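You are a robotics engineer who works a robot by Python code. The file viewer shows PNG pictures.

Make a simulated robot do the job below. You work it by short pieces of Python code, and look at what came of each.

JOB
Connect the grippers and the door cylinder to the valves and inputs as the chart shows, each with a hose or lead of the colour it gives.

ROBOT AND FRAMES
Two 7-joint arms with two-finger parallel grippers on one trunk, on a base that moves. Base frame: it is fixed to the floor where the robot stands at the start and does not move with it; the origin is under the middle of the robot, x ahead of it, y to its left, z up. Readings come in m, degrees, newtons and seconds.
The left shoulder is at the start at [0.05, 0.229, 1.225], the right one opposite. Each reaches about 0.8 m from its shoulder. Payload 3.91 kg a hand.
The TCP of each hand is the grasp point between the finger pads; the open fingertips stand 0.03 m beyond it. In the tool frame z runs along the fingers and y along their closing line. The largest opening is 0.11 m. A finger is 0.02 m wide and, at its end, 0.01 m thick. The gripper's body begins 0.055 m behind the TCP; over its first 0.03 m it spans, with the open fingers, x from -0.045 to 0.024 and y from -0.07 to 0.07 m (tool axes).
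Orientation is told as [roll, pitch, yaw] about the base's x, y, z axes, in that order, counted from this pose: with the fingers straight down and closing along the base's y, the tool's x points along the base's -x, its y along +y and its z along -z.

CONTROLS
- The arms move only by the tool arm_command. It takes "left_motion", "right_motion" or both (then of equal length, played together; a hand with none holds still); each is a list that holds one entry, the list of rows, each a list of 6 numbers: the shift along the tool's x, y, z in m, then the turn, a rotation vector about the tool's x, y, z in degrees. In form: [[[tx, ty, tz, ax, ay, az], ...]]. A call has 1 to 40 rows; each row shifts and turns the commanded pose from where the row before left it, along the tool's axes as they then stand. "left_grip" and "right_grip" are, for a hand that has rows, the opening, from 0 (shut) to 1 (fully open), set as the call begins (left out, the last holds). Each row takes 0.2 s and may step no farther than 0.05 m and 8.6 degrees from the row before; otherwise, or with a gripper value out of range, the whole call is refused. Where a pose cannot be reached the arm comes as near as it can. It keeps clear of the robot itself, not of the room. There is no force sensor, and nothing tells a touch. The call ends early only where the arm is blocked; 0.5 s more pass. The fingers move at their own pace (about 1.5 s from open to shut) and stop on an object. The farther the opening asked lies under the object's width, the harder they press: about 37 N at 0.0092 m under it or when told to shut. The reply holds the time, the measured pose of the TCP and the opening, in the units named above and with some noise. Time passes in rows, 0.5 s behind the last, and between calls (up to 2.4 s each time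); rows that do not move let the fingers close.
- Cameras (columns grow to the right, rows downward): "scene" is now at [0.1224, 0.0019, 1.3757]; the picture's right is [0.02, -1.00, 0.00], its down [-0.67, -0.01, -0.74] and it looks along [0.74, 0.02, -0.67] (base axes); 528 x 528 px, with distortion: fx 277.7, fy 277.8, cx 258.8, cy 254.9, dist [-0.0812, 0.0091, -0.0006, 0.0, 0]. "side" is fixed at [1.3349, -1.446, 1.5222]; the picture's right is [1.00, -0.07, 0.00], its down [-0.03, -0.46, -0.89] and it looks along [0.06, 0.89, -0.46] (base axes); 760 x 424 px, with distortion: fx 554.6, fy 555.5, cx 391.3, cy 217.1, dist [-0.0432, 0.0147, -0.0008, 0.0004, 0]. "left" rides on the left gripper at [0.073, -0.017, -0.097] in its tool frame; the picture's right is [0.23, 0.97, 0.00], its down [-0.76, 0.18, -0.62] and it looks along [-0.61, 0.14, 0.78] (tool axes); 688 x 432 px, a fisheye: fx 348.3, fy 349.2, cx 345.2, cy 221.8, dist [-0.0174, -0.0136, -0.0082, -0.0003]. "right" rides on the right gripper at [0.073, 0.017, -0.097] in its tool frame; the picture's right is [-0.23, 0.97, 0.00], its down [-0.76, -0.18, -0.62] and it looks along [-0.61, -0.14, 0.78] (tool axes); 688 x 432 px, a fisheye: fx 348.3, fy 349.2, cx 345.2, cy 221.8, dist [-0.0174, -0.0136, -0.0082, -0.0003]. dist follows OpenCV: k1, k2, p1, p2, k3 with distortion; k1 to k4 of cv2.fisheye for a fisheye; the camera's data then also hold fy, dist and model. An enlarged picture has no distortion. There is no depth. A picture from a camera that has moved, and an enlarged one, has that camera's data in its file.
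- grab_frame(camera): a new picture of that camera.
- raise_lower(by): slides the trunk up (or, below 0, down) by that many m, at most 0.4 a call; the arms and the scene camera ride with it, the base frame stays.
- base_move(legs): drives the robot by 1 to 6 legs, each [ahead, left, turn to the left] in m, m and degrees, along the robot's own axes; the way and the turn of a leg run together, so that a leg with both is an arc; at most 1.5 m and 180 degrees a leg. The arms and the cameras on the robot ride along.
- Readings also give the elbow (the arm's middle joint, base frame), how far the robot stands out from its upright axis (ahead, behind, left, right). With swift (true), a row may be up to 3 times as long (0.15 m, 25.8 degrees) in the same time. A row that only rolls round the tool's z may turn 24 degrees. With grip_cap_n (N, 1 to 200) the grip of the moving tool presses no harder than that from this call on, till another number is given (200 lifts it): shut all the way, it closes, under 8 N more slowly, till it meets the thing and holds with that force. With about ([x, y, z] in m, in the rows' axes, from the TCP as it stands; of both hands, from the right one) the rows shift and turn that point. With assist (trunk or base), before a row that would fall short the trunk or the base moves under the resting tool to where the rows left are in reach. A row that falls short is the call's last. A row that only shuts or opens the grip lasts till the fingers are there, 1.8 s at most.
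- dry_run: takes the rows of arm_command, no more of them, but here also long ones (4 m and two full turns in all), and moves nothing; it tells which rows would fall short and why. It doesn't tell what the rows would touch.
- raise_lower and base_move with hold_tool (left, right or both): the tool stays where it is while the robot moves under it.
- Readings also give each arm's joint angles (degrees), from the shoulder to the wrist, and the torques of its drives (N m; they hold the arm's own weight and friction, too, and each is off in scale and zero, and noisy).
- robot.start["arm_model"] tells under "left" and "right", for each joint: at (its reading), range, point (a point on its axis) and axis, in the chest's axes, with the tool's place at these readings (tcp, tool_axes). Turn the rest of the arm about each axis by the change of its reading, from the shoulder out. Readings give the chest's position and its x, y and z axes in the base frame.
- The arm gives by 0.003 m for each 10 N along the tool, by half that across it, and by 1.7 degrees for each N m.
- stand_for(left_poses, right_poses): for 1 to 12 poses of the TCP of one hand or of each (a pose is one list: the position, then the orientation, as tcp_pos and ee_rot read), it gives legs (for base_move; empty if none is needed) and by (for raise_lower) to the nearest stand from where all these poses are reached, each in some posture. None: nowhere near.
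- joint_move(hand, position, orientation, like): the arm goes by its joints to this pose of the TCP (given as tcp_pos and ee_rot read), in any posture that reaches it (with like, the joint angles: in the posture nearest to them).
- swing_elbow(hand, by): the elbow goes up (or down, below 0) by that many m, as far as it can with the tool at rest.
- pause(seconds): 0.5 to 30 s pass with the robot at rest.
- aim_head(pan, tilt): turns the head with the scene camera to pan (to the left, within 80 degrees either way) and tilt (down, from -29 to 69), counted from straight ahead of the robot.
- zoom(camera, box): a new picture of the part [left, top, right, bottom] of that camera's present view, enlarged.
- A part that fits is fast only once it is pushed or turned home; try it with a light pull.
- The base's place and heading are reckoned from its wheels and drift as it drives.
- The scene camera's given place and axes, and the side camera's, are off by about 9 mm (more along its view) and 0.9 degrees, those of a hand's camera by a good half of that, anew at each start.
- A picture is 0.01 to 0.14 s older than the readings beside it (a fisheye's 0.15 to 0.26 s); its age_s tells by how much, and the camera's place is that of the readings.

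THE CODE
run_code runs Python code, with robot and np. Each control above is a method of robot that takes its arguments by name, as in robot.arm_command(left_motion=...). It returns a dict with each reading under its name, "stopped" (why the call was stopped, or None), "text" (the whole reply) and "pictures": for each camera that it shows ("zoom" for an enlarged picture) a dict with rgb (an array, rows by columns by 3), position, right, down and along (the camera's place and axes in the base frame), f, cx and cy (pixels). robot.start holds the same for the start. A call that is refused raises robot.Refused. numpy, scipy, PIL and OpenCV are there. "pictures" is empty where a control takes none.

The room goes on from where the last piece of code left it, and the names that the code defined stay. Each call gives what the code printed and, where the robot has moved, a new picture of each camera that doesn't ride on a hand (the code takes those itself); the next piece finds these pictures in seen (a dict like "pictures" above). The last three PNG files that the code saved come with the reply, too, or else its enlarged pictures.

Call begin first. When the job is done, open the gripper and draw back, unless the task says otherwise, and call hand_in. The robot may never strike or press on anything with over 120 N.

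Request:
begin()

```text
The code runs in /workdir/runs/start0.
clock: 0.0
left_tcp_pos: [0.5453, 0.1911, 1.0366]
left_ee_rot: [0.0, -0.1, 0.2]
left_gripper_width: 0.1103
left_joint angles: [110.4, 29.2, -123.4, 79.1, -67.2, 71.9, -138.9]
left_joint torques: [16.52, 0.54, 5.06, -2.08, -0.14, -0.04, -0.03]
left_elbow: [0.3156, 0.3647, 1.3121]
right_tcp_pos: [0.4492, -0.1919, 1.0154]
right_ee_rot: [0.0, 0.0, 0.1]
right_gripper_width: 0.1102
right_joint angles: [58.5, 38.7, -52.3, 105.2, -110.4, 111.1, -125.5]
right_joint torques: [11.79, 2.85, 6.91, 1.88, 0.01, 0.01, -0.09]
right_elbow: [0.2701, -0.4133, 1.1036]
trunk travel left (down, up): [-0.445, 0.058]
robot x, y, heading: [0.0008, -0.0005, -0.0]
stands out: [0.592, 0.295, 0.44, 0.483]
chest position: [0.0015, -0.0001, 1.225]
chest axes: [[1.0, 0.0, 0.0], [0.0, 1.0, 0.0], [0.0, 0.0, 1.0]]
head pan, tilt: [1.2, 42.0]
at 0 s; pictures: scene, side
```

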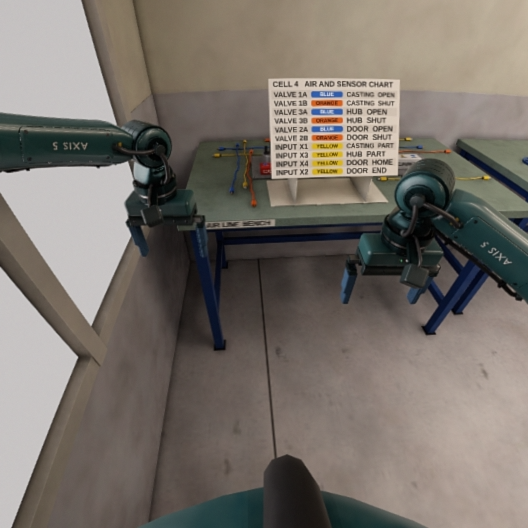

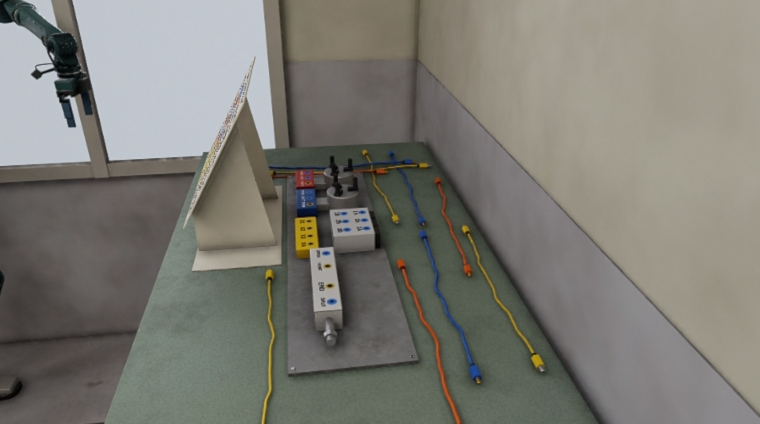

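```python
import json
from PIL import Image
print(robot.start.keys())
print(robot.start['arm_model'])
def save(p,name):
    Image.fromarray(np.asarray(p['rgb']).astype(np.uint8)).save(name)
r=robot.zoom(camera='scene',box=[255,65,415,195]); save(r['pictures']['zoom'],'a.png')
print({k:v for k,v in r['pictures']['zoom'].items() if k!='rgb'}, r['pictures']['zoom']['rgb'].shape)
r=robot.zoom(camera='side',box=[260,135,460,285]); save(r['pictures']['zoom'],'b.png')
r=robot.zoom(camera='side',box=[240,200,560,424]); save(r['pictures']['zoom'],'c.png')
print(r['text'])
```

```text
dict_keys(['stopped', 'text', 'clock', 'left_tcp_pos', 'left_ee_rot', 'left_gripper_width', 'left_joint angles', 'left_joint torques', 'left_elbow', 'right_tcp_pos', 'right_ee_rot', 'right_gripper_width', 'right_joint angles', 'right_joint torques', 'right_elbow', 'trunk travel left (down, up)', 'robot x, y, heading', 'stands out', 'chest position', 'chest axes', 'head pan, tilt', 'pictures', 'arm_model'])
{'left': {'at': [110.37, 29.15, -123.41, 79.09, -67.16, 71.9, -138.94], 'range': [[-66.0, 170.0], [-23.0, 147.0], [-147.0, 147.0], [2.0, 144.0], [-164.0, 164.0], [-115.0, 115.0], [-172.0, 172.0]], 'point': [[0.05, 0.1646, 0.0], [0.05, 0.229, 0.0], [0.1261, 0.2743, 0.0283], [0.3153, 0.3654, 0.0867], [0.398, 0.3179, 0.0643], [0.5444, 0.1907, 0.001], [0.5445, 0.1907, -0.054]], 'axis': [[0.0, -1.0, 0.0], [-0.348, 0.0, 0.9375], [-0.8187, -0.4872, -0.3039], [0.039, 0.4809, -0.8759], [-0.7175, 0.6236, 0.3104], [0.6561, 0.7547, 0.0005], [-0.0006, -0.0002, 1.0]], 'slides': [False, False, False, False, False, False, False], 'tcp': [0.5445, 0.1907, -0.189], 'tool_axes': [[-1.0, -0.0011, -0.0006], [-0.0011, 1.0, 0.0002], [0.0006, 0.0002, -1.0]]}, 'right': {'at': [58.53, 38.71, -52.33, 105.15, -110.36, 111.11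, -125.49], 'range': [[-66.0, 170.0], [-23.0, 147.0], [-147.0, 147.0], [2.0, 144.0], [-164.0, 164.0], [-115.0, 115.0], [-172.0, 172.0]], 'point': [[0.05, -0.1646, 0.0], [0.05, -0.229, 0.0], [0.1119, -0.2872, -0.0379], [0.2711, -0.4105, -0.121], [0.3399, -0.3464, -0.0929], [0.4503, -0.1915, -0.0195], [0.4503, -0.1915, -0.0745]], 'axis': [[0.0, -1.0, 0.0], [-0.5221, 0.0, -0.8529], [0.6655, -0.6254, -0.4074], [0.0873, -0.4769, 0.8746], [0.5415, 0.7596, 0.3602], [-0.8143, 0.5805, -0.0001], [0.0001, 0.0, -1.0]], 'slides': [False, False, False, False, False, False, False], 'tcp': [0.4503, -0.1915, -0.2095], 'tool_axes': [[-1.0, -0.0002, -0.0001], [-0.0002, 1.0, 0.0], [0.0001, 0.0, -1.0]]}}
{'position': array([0.1224, 0.0019, 1.3757]), 'right': array([ 0.0208, -0.9998,  0.    ]), 'down': array([-0.6685, -0.0139, -0.7436]), 'along': array([ 0.7435,  0.0155, -0.6686]), 'f': 857.8, 'cx': 12.2, 'cy': 670.0, 'age_s': 0.09} (528, 528, 3)
1.87 times; it has an f, cx and cy of its own
at 0 s; pictures: a.png, b.png, c.png
```

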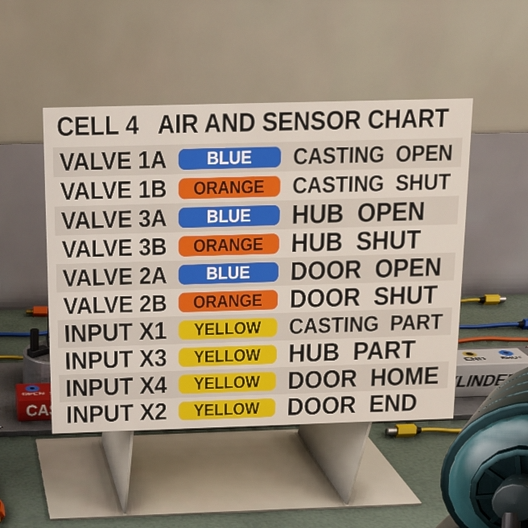

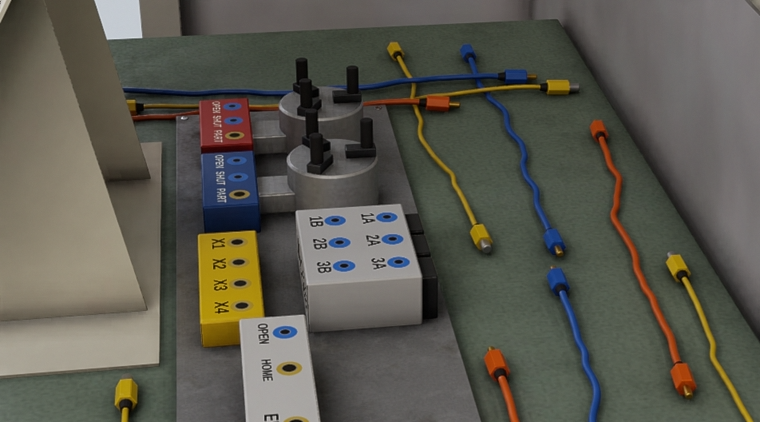

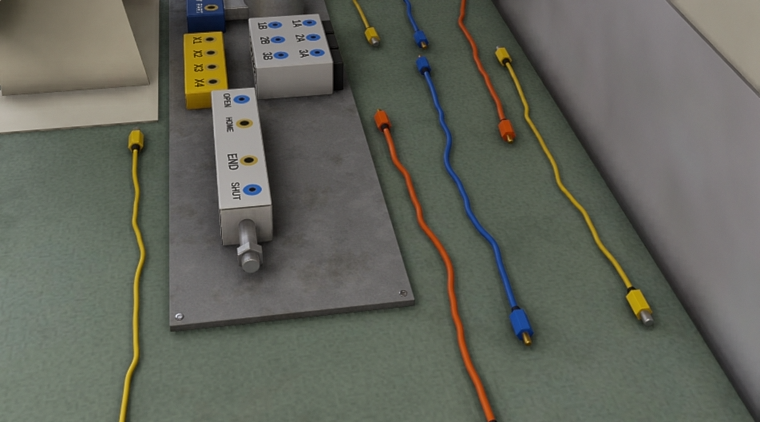

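```python
import cv2
from scipy.spatial.transform import Rotation as Rot
np.set_printoptions(precision=4,suppress=True,linewidth=150)
for k,p in robot.start['pictures'].items(): print(k,{a:b for a,b in p.items() if a!='rgb'})
def KD(p):
    K=np.array([[p['f'],0,p['cx']],[0,p.get('fy',p['f']),p['cy']],[0,0,1.]])
    return K,(np.array(p['dist'],float) if p.get('dist') is not None else None)
def camR(p):
    R=np.array([p['right'],p['down'],p['along']],float).T
    U,S,Vt=np.linalg.svd(R); return U@Vt
def fish(p): return p.get('dist') is not None and len(p['dist'])==4
def ray(p,uv):
    K,D=KD(p); pt=np.array(uv,float).reshape(-1,1,2)
    if D is None: n=(pt.reshape(-1,2)-[K[0,2],K[1,2]])/[K[0,0],K[1,1]]
    elif fish(p): n=cv2.fisheye.undistortPoints(pt,K,D).reshape(-1,2)
    else: n=cv2.undistortPoints(pt,K,D).reshape(-1,2)
    d=np.c_[n,np.ones(len(n))]@camR(p).T
    d/=np.linalg.norm(d,axis=1)[:,None]
    return d[0] if np.ndim(uv)==1 else d
def proj(p,X):
    K,D=KD(p); Xc=(np.array(X,float).reshape(-1,3)-p['position'])@camR(p)
    if D is None: uv=Xc[:,:2]/Xc[:,2:]*[K[0,0],K[1,1]]+[K[0,2],K[1,2]]
    elif fish(p): uv=cv2.fisheye.projectPoints(Xc.reshape(-1,1,3),np.zeros(3),np.zeros(3),K,D)[0].reshape(-1,2)
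    else: uv=cv2.projectPoints(Xc.reshape(-1,1,3),np.zeros(3),np.zeros(3),K,D)[0].reshape(-1,2)
    return uv[0] if np.ndim(X)==1 else uv
def onz(p,uv,z):
    d=ray(p,uv); o=np.array(p['position'])
    if d.ndim==1: return o+d*(z-o[2])/d[2]
    return o+d*((z-o[2])/d[:,2])[:,None]
def tri(obs):
    A=np.zeros((3,3));b=np.zeros(3)
    for p,uv in obs:
        d=ray(p,uv);M=np.eye(3)-np.outer(d,d);A+=M;b+=M@p['position']
    X=np.linalg.solve(A,b)
    return X,[float(np.linalg.norm(np.cross(X-p['position'],ray(p,uv)))) for p,uv in obs]
S0=robot.start['pictures']['scene'];D0=robot.start['pictures']['side']
print('chart top left',tri([(S0,(268,79)),(D0,(254,57))]))
print('chart top right',tri([(S0,(400,79)),(D0,(254,57))]))
print('chart bot right',tri([(S0,(397,176)),(D0,(183,228))]))
print('foot front right',tri([(S0,(388,201)),(D0,(192,271))]))
print('table far left',tri([(S0,(200,140)),(D0,(425,142))]))
```

```text
scene {'position': array([0.1224, 0.0019, 1.3757]), 'right': array([ 0.0208, -0.9998,  0.    ]), 'down': array([-0.6685, -0.0139, -0.7436]), 'along': array([ 0.7435,  0.0155, -0.6686]), 'f': 277.7, 'cx': 258.8, 'cy': 254.9, 'fy': 277.8, 'dist': array([-0.0812,  0.0091, -0.0006,  0.    ,  0.    ]), 'model': 'radial', 'age_s': 0.09}
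right {'position': array([ 0.3789, -0.1737,  1.1119]), 'right': array([0.2274, 0.9738, 0.0001]), 'down': array([ 0.7619, -0.178 ,  0.6228]), 'along': array([ 0.6065, -0.1415, -0.7824]), 'f': 348.3, 'cx': 345.2, 'cy': 221.8, 'fy': 349.2, 'dist': array([-0.0174, -0.0136, -0.0082, -0.0003]), 'model': 'fisheye', 'age_s': 0.199}
left {'position': array([0.4699, 0.1714, 1.1326]), 'right': array([-0.2293,  0.9734,  0.0014]), 'down': array([0.7607, 0.1782, 0.6242]), 'along': array([ 0.6073,  0.1442, -0.7813]), 'f': 348.3, 'cx': 345.2, 'cy': 221.8, 'fy': 349.2, 'dist': array([-0.0174, -0.0136, -0.0082, -0.0003]), 'model': 'fisheye', 'age_s': 0.197}
side {'position': array([ 1.3349, -1.446 ,  1.5222]), 'right': array([ 0.9979, -0.0651,  0.    ]), 'down': array([-0.03  , -0.4593, -0.8878]), 'along': array([ 0.0578,  0.8859, -0.4602]), 'f': 554.6, 'cx': 391.3, 'cy': 217.1, 'fy': 555.5, 'dist': array([-0.0432,  0.0147, -0.0008,  0.0004,  0.    ]), 'model': 'radial', 'age_s': 0.09}
chart top left (array([ 1.0803, -0.0047,  1.2337]), [0.005814547681465785, 0.005814547681465725])
chart top right (array([ 1.1417, -0.418 ,  1.2753]), [0.04576005897062261, 0.04576005897062265])
chart bot right (array([ 0.9697, -0.4315,  0.9783]), [0.006679502530145459, 0.006679502530145195])
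foot front right (array([ 0.9734, -0.4336,  0.8782]), [0.00382192211792018, 0.0038219221179200185])
table far left (array([1.5656, 0.3376, 0.8759]), [0.003507776429841208, 0.0035077764298407535])
at 0 s; pictures: none, as the robot has not moved
```

```python
for n,uv in dict(plate_nl=(289,375),plate_nr=(417,361),plate_fl=(287,177),foot_nl=(192,271),foot_nr=(281,265),foot_fr=(282,186),tab_fl=(204,153),tab_fr=(425,142),tab_l=(106,424),tab_r=(598,424)).items(): print(n,onz(D0,uv,0.877))
for n,uv in dict(t_nl=(178,224),t_fl=(200,140),t_nr=(528,211),t_fr=(457,139),foot_l=(270,206),foot_r=(388,201)).items(): print(n,onz(S0,uv,0.877))
r=robot.aim_head(pan=-45,tilt=30); print(r['text'])
a=robot.grab_frame(camera='scene')['pictures']['scene']; save(a,'a.png')
r=robot.aim_head(pan=0,tilt=25)
```

```text
plate_nl [ 1.2121 -0.7532  0.877 ]
plate_nr [ 1.4249 -0.7331  0.877 ]
plate_fl [1.1263 0.0712 0.877 ]
foot_nl [ 0.9739 -0.4263  0.877 ]
foot_nr [ 1.1622 -0.4137  0.877 ]
foot_fr [1.1187 0.0072 0.877 ]
tab_fl [0.8336 0.2897 0.877 ]
tab_fr [1.5673 0.3447 0.877 ]
tab_l [ 0.9497 -0.842   0.877 ]
tab_r [ 1.6779 -0.8874  0.877 ]
t_nl [0.8145 0.2662 0.877 ]
t_fl [1.5525 0.3337 0.877 ]
t_nr [ 0.9329 -0.9527  0.877 ]
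t_fr [ 1.6681 -1.075   0.877 ]
foot_l [ 0.9225 -0.019   0.877 ]
foot_r [ 0.9695 -0.4349  0.877 ]
clock: 1.5
left_tcp_pos: [0.5453, 0.1911, 1.0366]
left_ee_rot: [0.0, -0.1, 0.2]
left_gripper_width: 0.1103
left_joint angles: [110.4, 29.2, -123.4, 79.1, -67.2, 71.9, -138.9]
left_joint torques: [16.65, 0.4, 5.09, -2.21, -0.14, -0.05, -0.02]
left_elbow: [0.3156, 0.3647, 1.3121]
right_tcp_pos: [0.4492, -0.1919, 1.0154]
right_ee_rot: [0.0, 0.0, 0.1]
right_gripper_width: 0.1102
right_joint angles: [58.5, 38.7, -52.3, 105.2, -110.4, 111.1, -125.5]
right_joint torques: [11.51, 2.82, 6.55, 2.22, 0.04, 0.06, -0.01]
right_elbow: [0.2701, -0.4133, 1.1036]
trunk travel left (down, up): [-0.445, 0.058]
robot x, y, heading: [0.0008, -0.0005, -0.0]
stands out: [0.592, 0.295, 0.44, 0.483]
chest position: [0.0015, -0.0001, 1.225]
chest axes: [[1.0, 0.0, 0.0], [0.0, 1.0, 0.0], [0.0, 0.0, 1.0]]
head pan, tilt: [-45.1, 30.1]
at 3 s; pictures: scene, side, a.png
```

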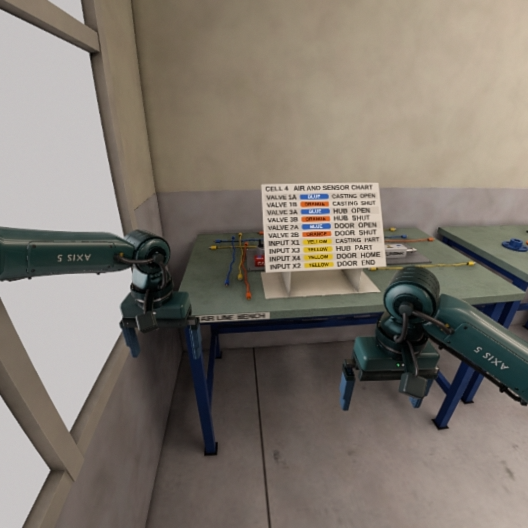

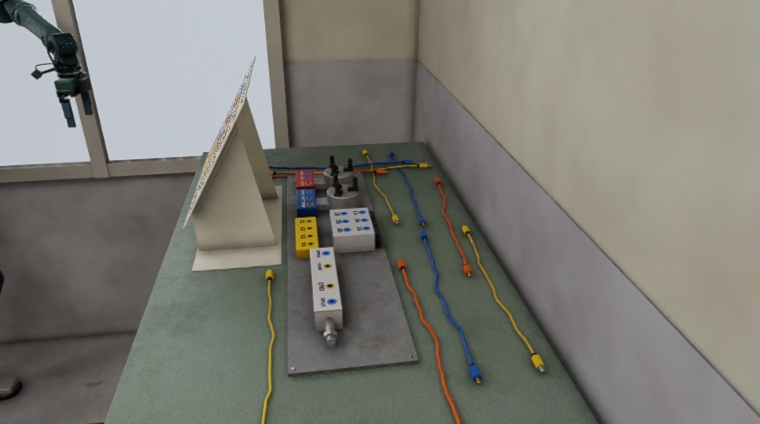

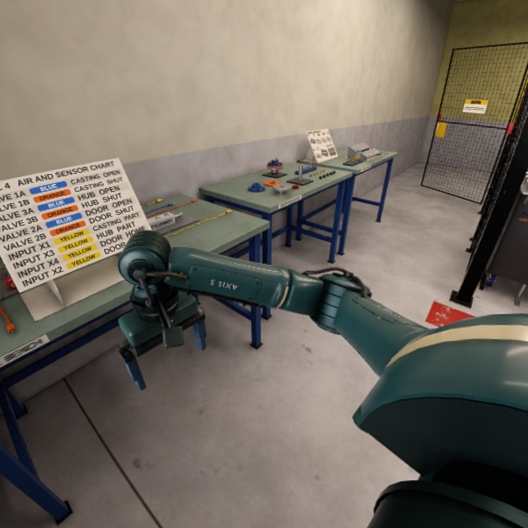

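```python
R0=np.diag([-1.,1,-1])
def rpy2R(rpy): return Rot.from_euler('xyz',rpy,degrees=True).as_matrix()@R0
def R2rpy(R): return Rot.from_matrix(R@R0).as_euler('xyz',degrees=True)
ST={'r':r}
def upd(r):
    if 'left_tcp_pos' in r: ST['r']=r
    if r.get('stopped'): print('STOPPED:',r['stopped'])
    return r
def pose(h):
    r=ST['r']; return np.array(r[h+'_tcp_pos'],float),rpy2R(r[h+'_ee_rot'])
def mkrows(p0,R0_,way,step=0.04,astep=7.0):
    rows=[];p=np.array(p0,float);R=R0_.copy()
    for (p1,R1) in way:
        p1=np.array(p1,float)
        if R1 is None: R1=R
        rv=Rot.from_matrix(R.T@R1).as_rotvec()
        n=int(max(1,np.ceil(np.linalg.norm(p1-p)/step-1e-9),np.ceil(np.degrees(np.linalg.norm(rv))/astep-1e-9)))
        dp=(p1-p)/n; dR=Rot.from_rotvec(rv/n).as_matrix()
        for i in range(n):
            rows.append([float(x) for x in np.r_[R.T@dp,np.degrees(rv/n)]]); R=R@dR
        p=p1
    return rows
def show(h=None):
    r=ST['r']
    for k in (['left','right'] if h is None else [h]):
        print(k,np.array(r[k+'_tcp_pos']),np.array(r[k+'_ee_rot']),'w',r[k+'_gripper_width'],'q',r[k+'_joint angles'],'elb',r[k+'_elbow'])
    print('base',r['robot x, y, heading'],'chest z',r['chest position'][2],'t',r['clock'])
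def go(h,way,grip=None,step=0.04,astep=7.0,dry=False,**kw):
    p,R=pose(h); rows=mkrows(p,R,way,step,astep)
    if dry:
        return robot.dry_run(**{h+'_motion':[rows[:40]]})
    for i in range(0,len(rows),40):
        a={h+'_motion':[rows[i:i+40]]}
        if grip is not None: a[h+'_grip']=float(grip)
        r=upd(robot.arm_command(**a,**kw))
        if r.get('stopped'): break
    return r
def grab(c,name=None):
    p=robot.grab_frame(camera=c)['pictures'][c]
    if name: save(p,name)
    return p
r=upd(robot.raise_lower(by=0.05))
print(go('left',[([0.45,0.2,1.35],rpy2R([0,-25,0]))],dry=True)['text'])
print(go('right',[([0.45,-0.2,1.35],rpy2R([0,-25,0]))],dry=True)['text'])
```

```text
every row is in reach
every row is in reach
at 4 s; pictures: scene, side
```

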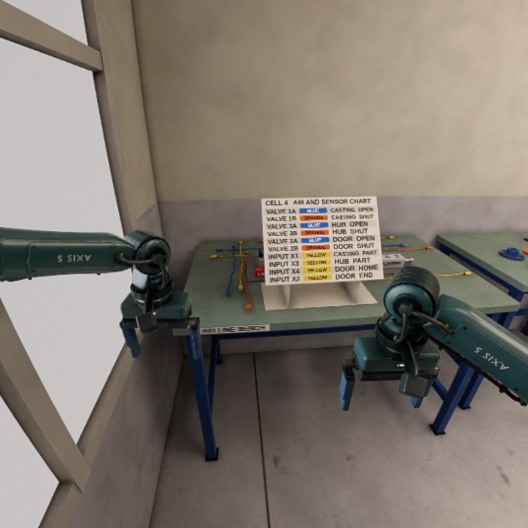

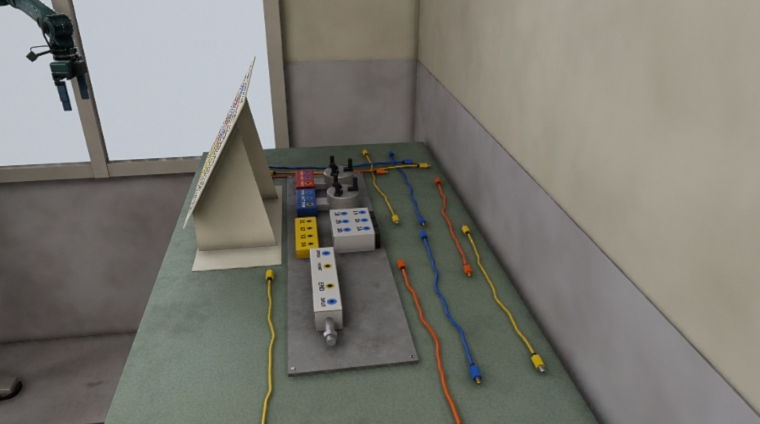

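```python
go('left',[([0.45,0.2,1.38],rpy2R([0,-25,0]))]);go('right',[([0.45,-0.2,1.38],rpy2R([0,-25,0]))]);show()
r=upd(robot.base_move(legs=[[0.0,-0.3,0],[0,0,5.6],[0.35,0,0]]));print(r['text'])
upd(robot.aim_head(pan=0,tilt=50))
L=grab('left','a.png');Rr=grab('right','b.png')
```

```text
STOPPED: stopped in row 3 (left hand): the arm was blocked; the commanded pose is now the measured one
left [0.532  0.1886 1.1264] [ 0.1 -3.6 -0.1] w 0.1103 q [115.8, 32.5, -122.1, 85.9, -69.1, 72.8, -135.2] elb [0.2982, 0.3782, 1.3839]
right [ 0.4503 -0.2     1.3794] [  0.1 -24.7  -0.1] w 0.1102 q [124.0, 44.2, -81.0, 99.4, -80.7, 104.0, -123.1] elb [0.2395, -0.4291, 1.4112]
base [0.0008, -0.0005, -0.0] chest z 1.2753 t 7.7
clock: 13.6
left_tcp_pos: [0.8619, -0.0272, 1.1252]
left_ee_rot: [0.0, -3.5, 5.6]
left_gripper_width: 0.1103
left_joint angles: [115.8, 32.5, -122.1, 85.9, -69.1, 72.8, -135.2]
left_joint torques: [16.0, 0.54, 5.24, -2.26, -0.15, -0.05, -0.04]
left_elbow: [0.6114, 0.1408, 1.3819]
right_tcp_pos: [0.8184, -0.4232, 1.3793]
right_ee_rot: [0.1, -24.8, 5.6]
right_gripper_width: 0.1102
right_joint angles: [124.0, 44.3, -81.0, 99.7, -80.8, 103.9, -123.0]
right_joint torques: [9.81, -3.58, 5.84, -2.34, -0.34, -0.14, -0.04]
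right_elbow: [0.6373, -0.6766, 1.4073]
trunk travel left (down, up): [-0.495, 0.008]
robot x, y, heading: [0.3572, -0.2705, 5.7]
stands out: [0.574, 0.295, 0.455, 0.497]
chest position: [0.3514, -0.2688, 1.2763]
chest axes: [[0.9951, 0.0988, -0.0004], [-0.0988, 0.9951, 0.0], [0.0004, 0.0, 1.0]]
head pan, tilt: [0.0, 25.1]
at 15 s; pictures: scene, side, a.png, b.png
```

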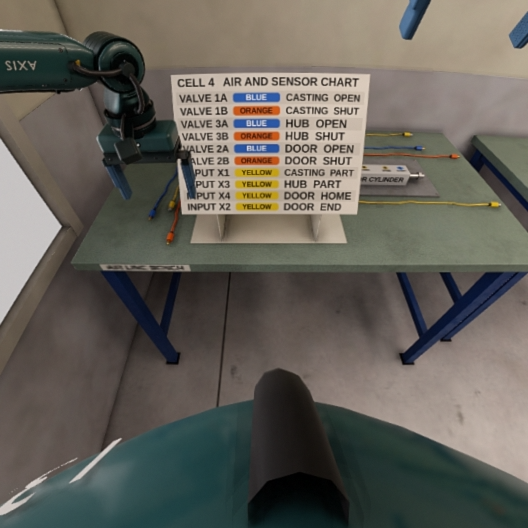

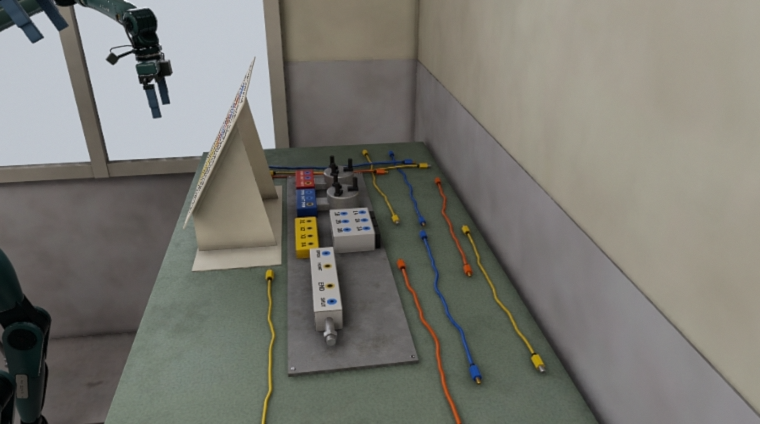

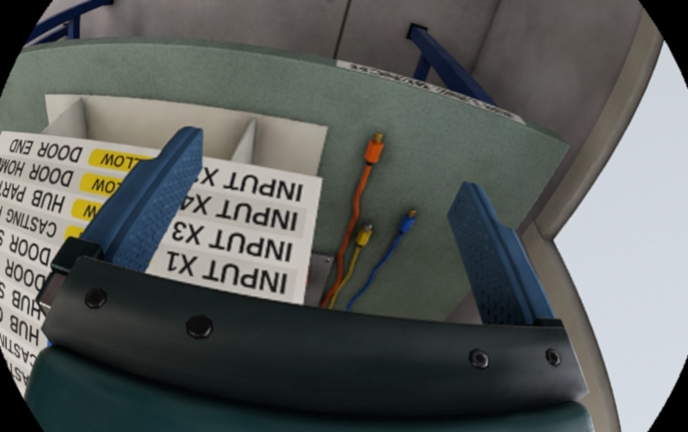

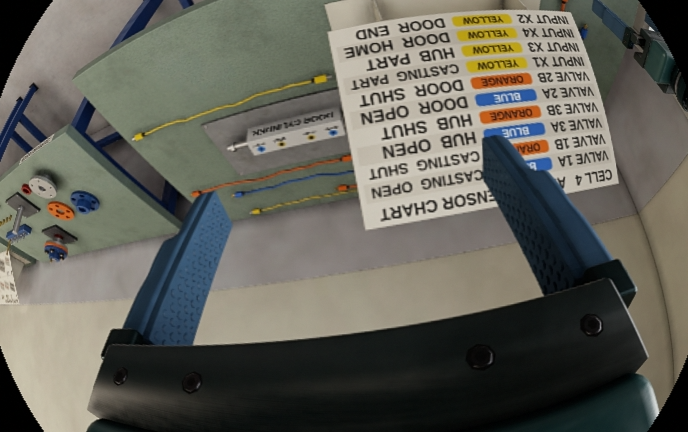

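```python
class Stop(Exception): pass
def upd(r):
    if 'left_tcp_pos' in r: ST['r']=r
    if r.get('stopped'):
        print('STOPPED:',r['stopped']); show(); raise Stop(r['stopped'])
    return r
S1=seen['scene']
print('wall foot pts',onz(S0,(150,528),0),onz(S0,(185,290),0),onz(S0,(191,262),0))
print('legs',onz(S1,(172,360),0),onz(S1,(407,361),0),onz(S0,(218,346),0),onz(S0,(428,332),0))
print('corner',onz(S1,(72,262),0.877),onz(S1,(528,264),0.877))
print('chart TL',tri([(S1,(171,75)),(D0,(254,57))]),'TR',tri([(S1,(370,74)),(S0,(400,79)),(Rr,(365,229))]))
print('chart BR',tri([(S1,(357,214)),(D0,(183,228))]),'BL',tri([(S0,(272,179)),(L,(321,177))]))
p,R=pose('left')
go('left',[(p+[-0.1,0.04,0.0],None)]);show('left')
p,R=pose('left')
go('left',[(p+[0.0,0.0,0.2],rpy2R([0,-20,5.6]))]);show('left')
```

```text
wall foot pts [0.1292 0.4055 0.    ] [ 1.2989  0.509  -0.    ] [1.565  0.5229 0.    ]
legs [0.9046 0.2323 0.    ] [ 1.0102 -0.9754 -0.    ] [0.902  0.2415 0.    ] [ 1.0003 -0.966   0.    ]
corner [0.8437 0.2612 0.877 ] [ 0.9535 -0.9303  0.877 ]
chart TL (array([ 1.0821, -0.0144,  1.2371]), [0.0043605857245073544, 0.0043605857245070335]) TR (array([ 1.1188, -0.4209,  1.2376]), [0.0022955371194477306, 0.004244793789363836, 0.00575807201601335])
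chart BR (array([ 0.9746, -0.4378,  0.9853]), [0.0028651637229869004, 0.0028651637229868757]) BL (array([ 0.9647, -0.0216,  0.9551]), [0.002473538645435836, 0.002473538645435751])
left [0.7621 0.0118 1.1256] [ 0.  -3.8  5.7] w 0.1103 q [122.9, 51.5, -123.5, 111.6, -76.7, 74.7, -127.0] elb [0.5324, 0.212, 1.3819]
base [0.3576, -0.2705, 5.7] chest z 1.2742 t 16.0
left [0.7631 0.0124 1.3277] [ -0.1 -19.5   5.5] w 0.1103 q [142.2, 51.8, -111.3, 106.4, -69.6, 89.4, -129.3] elb [0.4848, 0.208, 1.4324]
base [0.3576, -0.2705, 5.7] chest z 1.2758 t 17.5
at 17 s; pictures: scene, side
```

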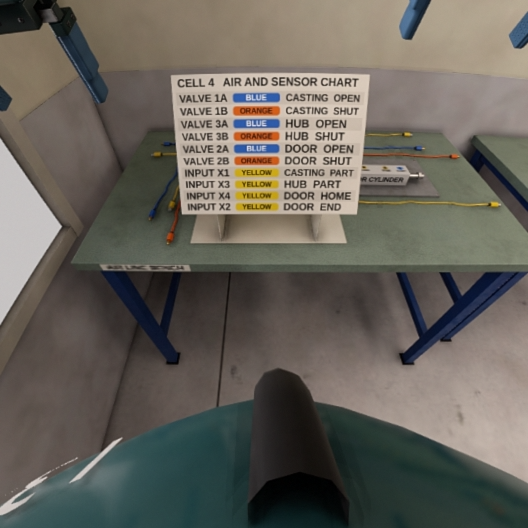

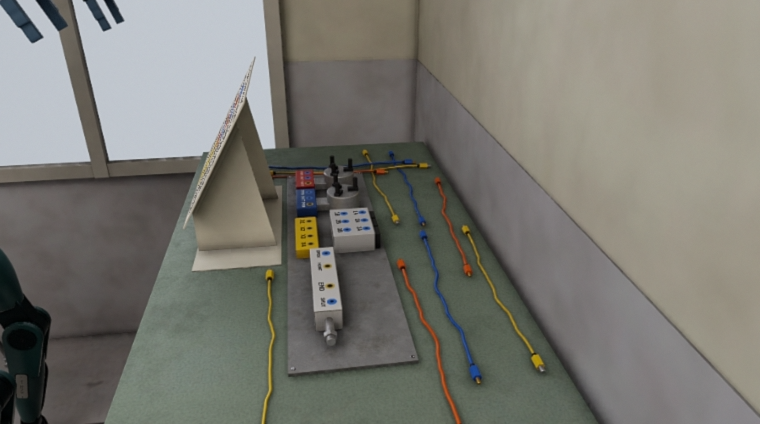

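```python
r=robot.zoom(camera='side',box=[0,230,200,424]); save(r['pictures']['zoom'],'a.png')
D1=seen['side']
def onplane(p,uv,P0,n):
    d=ray(p,uv);o=np.array(p['position']);n=np.array(n,float);return o+d*((np.array(P0)-o)@n)/(d@n)
n=np.array([-0.0988,0.995,0]);f=np.array([0.995,0.0988,0]);c=np.array([0.3576,-0.2705,0])
for uv in [(48,325),(22,295),(2,255),(45,380),(42,420)]:
    for off in (0,-0.08):
        X=onplane(D1,uv,c+off*n,n);print(uv,off,(X-c)@f,X[2])
print(go('right',[([0.85,-0.42,1.2],rpy2R([0,45,5.6]))],dry=True)['text'])
```

```text
(48, 325) 0 0.15664100123133634 0.6162377833247628
(48, 325) -0.08 0.20083590740628998 0.6734662295410476
(22, 295) 0 0.12132115636305131 0.7151890334153254
(22, 295) -0.08 0.1677471708615179 0.7661668588114354
(2, 255) 0 0.11002321595643919 0.8339262678334624
(2, 255) -0.08 0.15716290654758805 0.8774036177034451
(45, 380) 0 0.09797355329498995 0.433050328659496
(45, 380) -0.08 0.14587440528873644 0.5018504863708613
(42, 420) 0 0.04857113759093067 0.28669940778762126
(42, 420) -0.08 0.09959267545660005 0.3647443614183534
right hand would fall short: row 10 (row 10: joint 3, 6 at its end (1 is at the shoulder); short by 0.005 m and 2.0 degrees; no clear posture reaches the last pose from here; it does with the base 0.1 m ahead and 0.0 to the left; it does with the tool turned by [11.0, 1.0, -11.0] degrees about the base axes; with assist the robot looks for a place from which the rows are in reach)
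at 17 s; pictures: scene, side, a.png
```

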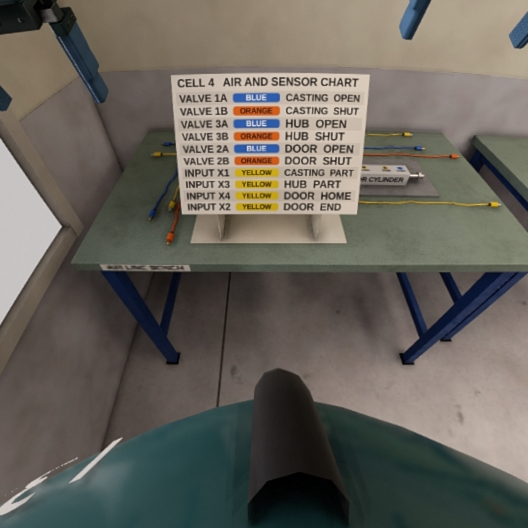

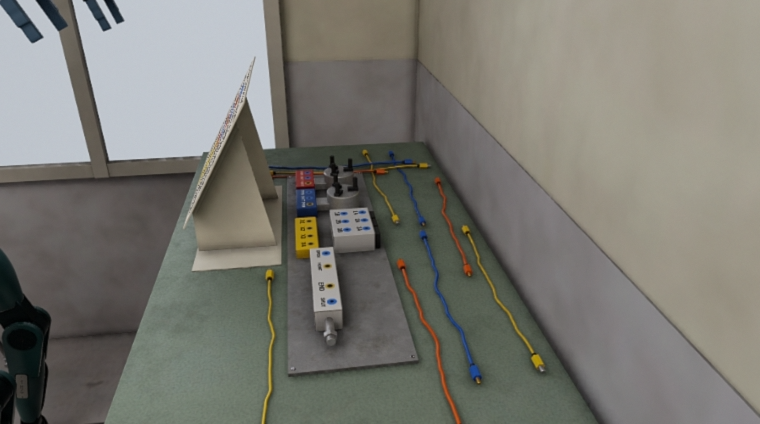

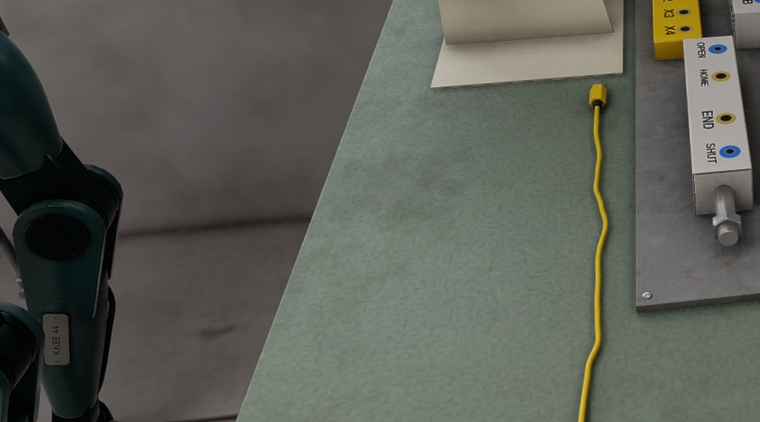

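```python
p,R=pose('left')
go('left',[(p+[0.04,-0.03,0.07],rpy2R([0,-20,5.6]))])
upd(robot.base_move(legs=[[0.24,0,-0.4]]));show()
TH=5.3
def frame(o,th):
    global O,TH,EA,EB,EZ,RT
    O=np.array([o[0],o[1],0.]);TH=th;c,s=np.cos(np.radians(th)),np.sin(np.radians(th))
    EA=np.array([c,s,0]);EB=np.array([-s,c,0]);EZ=np.array([0,0,1.]);RT=np.c_[EA,EB,EZ]
frame((0.84,0.262),5.3)
def W(a,b=None,z=None):
    v=np.array(a if b is None else [a,b,z],float); return O+v@RT.T
def T(X): return (np.array(X,float)-O)@RT
def TR(rpy): return RT@rpy2R(rpy)
print(T(pose('left')[0]),T(pose('right')[0]),T(ST['r']['chest position']))
print(go('right',[(W(0.30,-0.72,1.38),TR([0,0,30]))],dry=True)['text'])
print(go('left',[(W(0.30,-0.28,1.38),TR([0,0,-30]))],dry=True)['text'])
```

```text
left [1.0431 0.0036 1.3941] [  0.4 -20.1   5.2] w 0.1103 q [142.1, 38.7, -108.6, 87.9, -65.8, 93.5, -134.3] elb [0.7597, 0.1821, 1.473]
right [ 1.056  -0.4029  1.3793] [ -0.1 -24.9   5.2] w 0.1102 q [123.9, 44.4, -81.0, 99.8, -80.8, 103.9, -122.9] elb [0.8726, -0.6562, 1.4097]
base [0.5883, -0.2465, 5.4] chest z 1.276 t 20.7
[ 0.1784 -0.2761  1.3941] [ 0.1537 -0.682   1.3793] [-0.297  -0.4819  1.276 ]
right hand would fall short: row 5, 6 (row 5: joint 6, 7 at its end (1 is at the shoulder); short by 0.017 m and 4.0 degrees; no clear posture reaches the last pose from here; it does with the base 0.1 m ahead and 0.0 to the left; it does with the tool turned by [17.0, -24.0, 0.0] degrees about the base axes; with assist the robot looks for a place from which the rows are in reach)
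left hand would fall short: row 5, 6 (row 5: joint 7 at its end (1 is at the shoulder); short by 0.018 m and 5.0 degrees; no clear posture reaches the last pose from here; it does with the base 0.1 m ahead and 0.0 to the left; it does with the tool turned by [10.0, -28.0, 0.0] degrees about the base axes; with assist the robot looks for a place from which the rows are in reach)
at 21 s; pictures: scene, side
```

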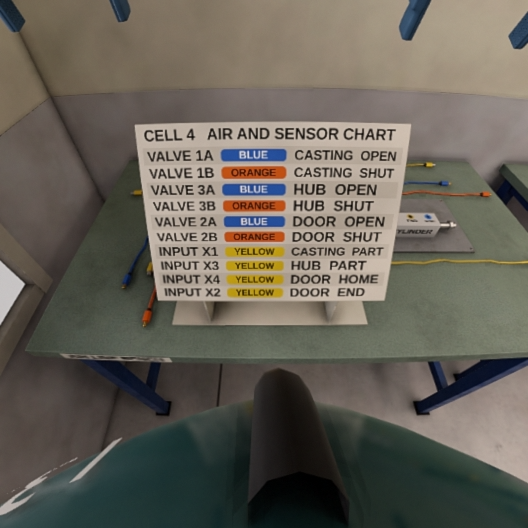

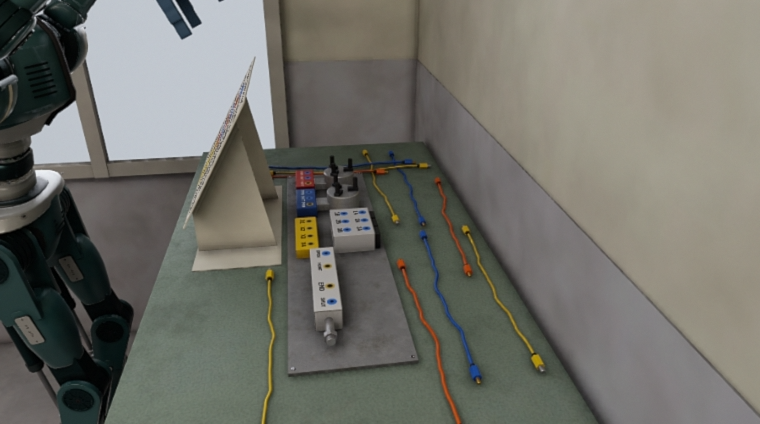

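```python
from scipy.optimize import least_squares, minimize
AM=robot.start['arm_model']
def _rot(a,t):
    K=np.array([[0,-a[2],a[1]],[a[2],0,-a[0]],[-a[1],a[0],0]]);return np.eye(3)+np.sin(t)*K+(1-np.cos(t))*K@K
AMn={h:dict(at=np.array(m['at']),rg=np.array(m['range']),pt=np.array(m['point']),ax=np.array(m['axis'])/np.linalg.norm(m['axis'],axis=1)[:,None],tcp=np.array(m['tcp']),ta=np.array(m['tool_axes']).T) for h,m in AM.items()}
def chest():
    r=ST['r'];return np.array(r['chest position'],float),np.array(r['chest axes'],float).T
def fk(h,q,ch=None):
    m=AMn[h];R=np.eye(3);t=np.zeros(3);pts=[];axs=[]
    for i in range(7):
        pts.append(R@m['pt'][i]+t);axs.append(R@m['ax'][i])
        Ri=_rot(m['ax'][i],np.radians(q[i]-m['at'][i]))
        t=t+R@(m['pt'][i]-Ri@m['pt'][i]);R=R@Ri
    c,C=chest() if ch is None else ch
    return C@(R@m['tcp']+t)+c,C@R@m['ta'],np.array(pts)@C.T+c,np.array(axs)@C.T
def qnow(h): return np.array(ST['r'][h+'_joint angles'],float)
for h in ('left','right'):
    p,R,pts,_=fk(h,qnow(h));print(p-pose(h)[0],R2rpy(R),pts[3],ST['r'][h+'_elbow'])
def ik(h,p,R,q0,ch=None,it=80,marg=2.0,center=0.0):
    m=AMn[h];lo=m['rg'][:,0]+marg;hi=m['rg'][:,1]-marg;q=np.clip(np.array(q0,float),lo,hi)
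    for k in range(it):
        pp,RR,pts,axs=fk(h,q,ch)
        e=np.r_[p-pp,0.2*Rot.from_matrix(R@RR.T).as_rotvec()]
        if np.linalg.norm(e)<2e-4 and (center==0 or k>15): break
        J=np.r_[np.cross(axs,pp-pts).T,0.2*axs.T]
        act=np.ones(7,bool)
        for _ in range(3):
            Ja=J*act;Jp=Ja.T@np.linalg.inv(Ja@Ja.T+2e-4*np.eye(6));dq=Jp@e
            if center and k<=15:
                mid=(lo+hi)/2;g=-((q-mid)/(hi-mid))**5;dq=dq+center*(np.eye(7)-Jp@Ja)@(g*act)
            bad=act&(((q<=lo+1e-6)&(dq<0))|((q>=hi-1e-6)&(dq>0)))
            if not bad.any(): break
            act&=~bad
        dq=np.degrees(dq);s=np.abs(dq).max()
        if s>20:dq*=20/s
        q=np.clip(q+dq,lo,hi)
    pp,RR,pts,axs=fk(h,q,ch)
    return q,np.linalg.norm(np.r_[p-pp,0.2*Rot.from_matrix(R@RR.T).as_rotvec()])
rng=np.random.default_rng(0)
def ikall(h,p,R,n=25,ch=None):
    m=AMn[h];out=[]
    for i in range(n):
        q,e=ik(h,p,R,rng.uniform(m['rg'][:,0],m['rg'][:,1]),ch,it=50)
        if e<1e-3: out.append(q)
    return out
def margin(h,q):
    m=AMn[h];return np.minimum(q-m['rg'][:,0],m['rg'][:,1]-q).min()
S2=seen['scene']
go('right',[(W(0.33,-0.72,1.40),TR([0,-20,15]))]);go('left',[(W(0.33,-0.28,1.40),TR([0,-20,-15]))]);show()
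L=grab('left','a.png');Rr=grab('right','b.png')
```

```text
[-0.0004  0.0017 -0.0002] [  0.254  -20.0774   5.2494] [0.7607 0.1807 1.4722] [0.7597, 0.1821, 1.473]
[-0.0002  0.0018 -0.0006] [  0.0156 -24.8289   5.3216] [ 0.8719 -0.6523  1.4096] [0.8726, -0.6562, 1.4097]
left [1.1877 0.0117 1.4019] [  0.  -20.1  -9.1] w 0.1103 q [123.1, 17.4, -96.8, 37.9, -75.3, 96.8, -172.5] elb [0.8617, 0.0844, 1.4394]
right [ 1.223  -0.422   1.4002] [  0.  -20.6  19.3] w 0.1102 q [117.4, 22.7, -79.4, 42.5, -90.7, 102.5, -172.3] elb [0.9292, -0.5452, 1.4167]
base [0.5887, -0.2465, 5.4] chest z 1.2763 t 24.2
at 24 s; pictures: scene, side, a.png, b.png
```

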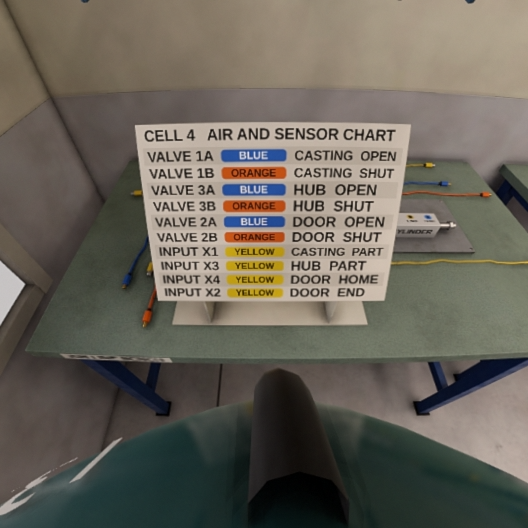

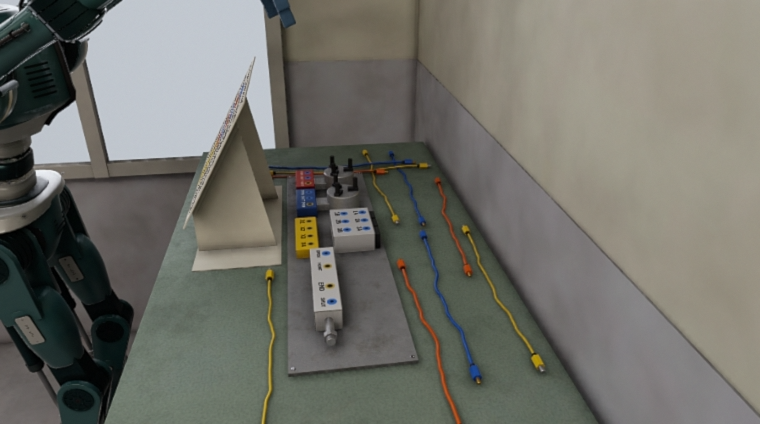

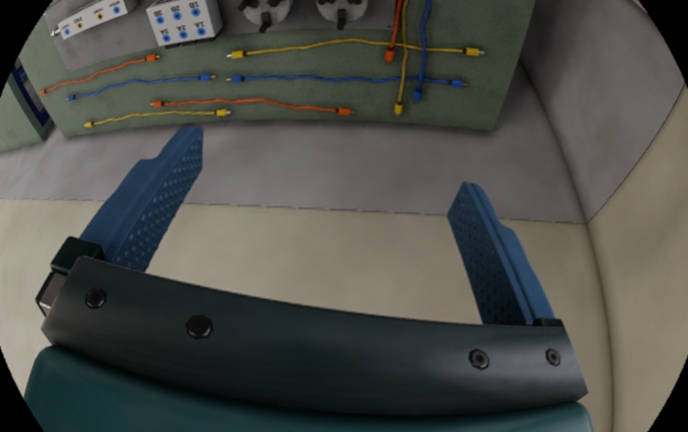

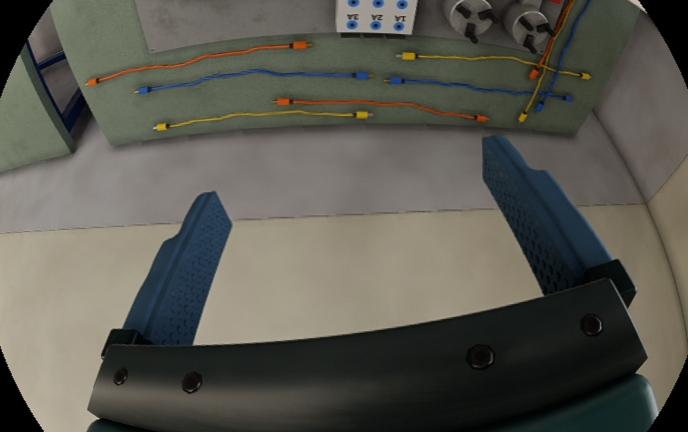

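```python
def topdown(p,z,ar=(0,0.8),br=(-1.4,0.05),res=0.001,grid=0.1):
    a=np.arange(ar[1],ar[0],-res);b=np.arange(br[1],br[0],-res)
    A,B=np.meshgrid(a,b,indexing='ij');X=W(np.c_[A.ravel(),B.ravel(),np.full(A.size,z)])
    Xc=(X-p['position'])@camR(p)
    uv=fproj(p,X);uv[Xc[:,2]<0.02]=-100
    im=cv2.remap(np.ascontiguousarray(p['rgb']).astype(np.uint8),uv[:,0].reshape(A.shape).astype(np.float32),uv[:,1].reshape(A.shape).astype(np.float32),cv2.INTER_CUBIC)
    if grid:
        for aa in np.arange(np.ceil(ar[0]/grid)*grid,ar[1],grid):
            y=int(round((ar[1]-aa)/res));cv2.line(im,(0,y),(10,y),(255,255,255),1);cv2.putText(im,'%.2f'%aa,(12,y+4),0,0.4,(255,255,255),1)
            for bb in np.arange(np.ceil(br[0]/grid)*grid,br[1],grid):
                cv2.drawMarker(im,(int(round((br[1]-bb)/res)),y),(255,0,255),0,5,1)
        for bb in np.arange(np.ceil(br[0]/grid)*grid,br[1],grid):
            x=int(round((br[1]-bb)/res));cv2.line(im,(x,0),(x,10),(255,255,255),1);cv2.putText(im,'%.2f'%bb,(x-16,22),0,0.4,(255,255,255),1)
    return im
def fproj(p,X):
    K,D=KD(p);Xc=(np.array(X,float).reshape(-1,3)-p['position'])@camR(p)
    if D is not None and fish(p):
        r=np.hypot(Xc[:,0],Xc[:,1])+1e-12;t=np.arctan2(r,Xc[:,2]);td=t*(1+D[0]*t**2+D[1]*t**4+D[2]*t**6+D[3]*t**8)
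        n=Xc[:,:2]*(td/r)[:,None];n[t>1.35]=-9
    else:
        n=Xc[:,:2]/Xc[:,2:]
        if D is not None:
            x,y=n.T;r2=x*x+y*y;k=1+D[0]*r2+D[1]*r2**2+D[4]*r2**3
            n=np.c_[x*k+2*D[2]*x*y+D[3]*(r2+2*x*x),y*k+D[2]*(r2+2*y*y)+2*D[3]*x*y]
    return n*[K[0,0],K[1,1]]+[K[0,2],K[1,2]]
def sv(im,n): Image.fromarray(im).save(n)
sv(topdown(L,0.882,res=0.0012),'a.png');sv(topdown(Rr,0.882,res=0.0012),'b.png');sv(topdown(seen['side'],0.882,res=0.0012),'c.png')
```

```text
at 24 s; pictures: a.png, b.png, c.png
```

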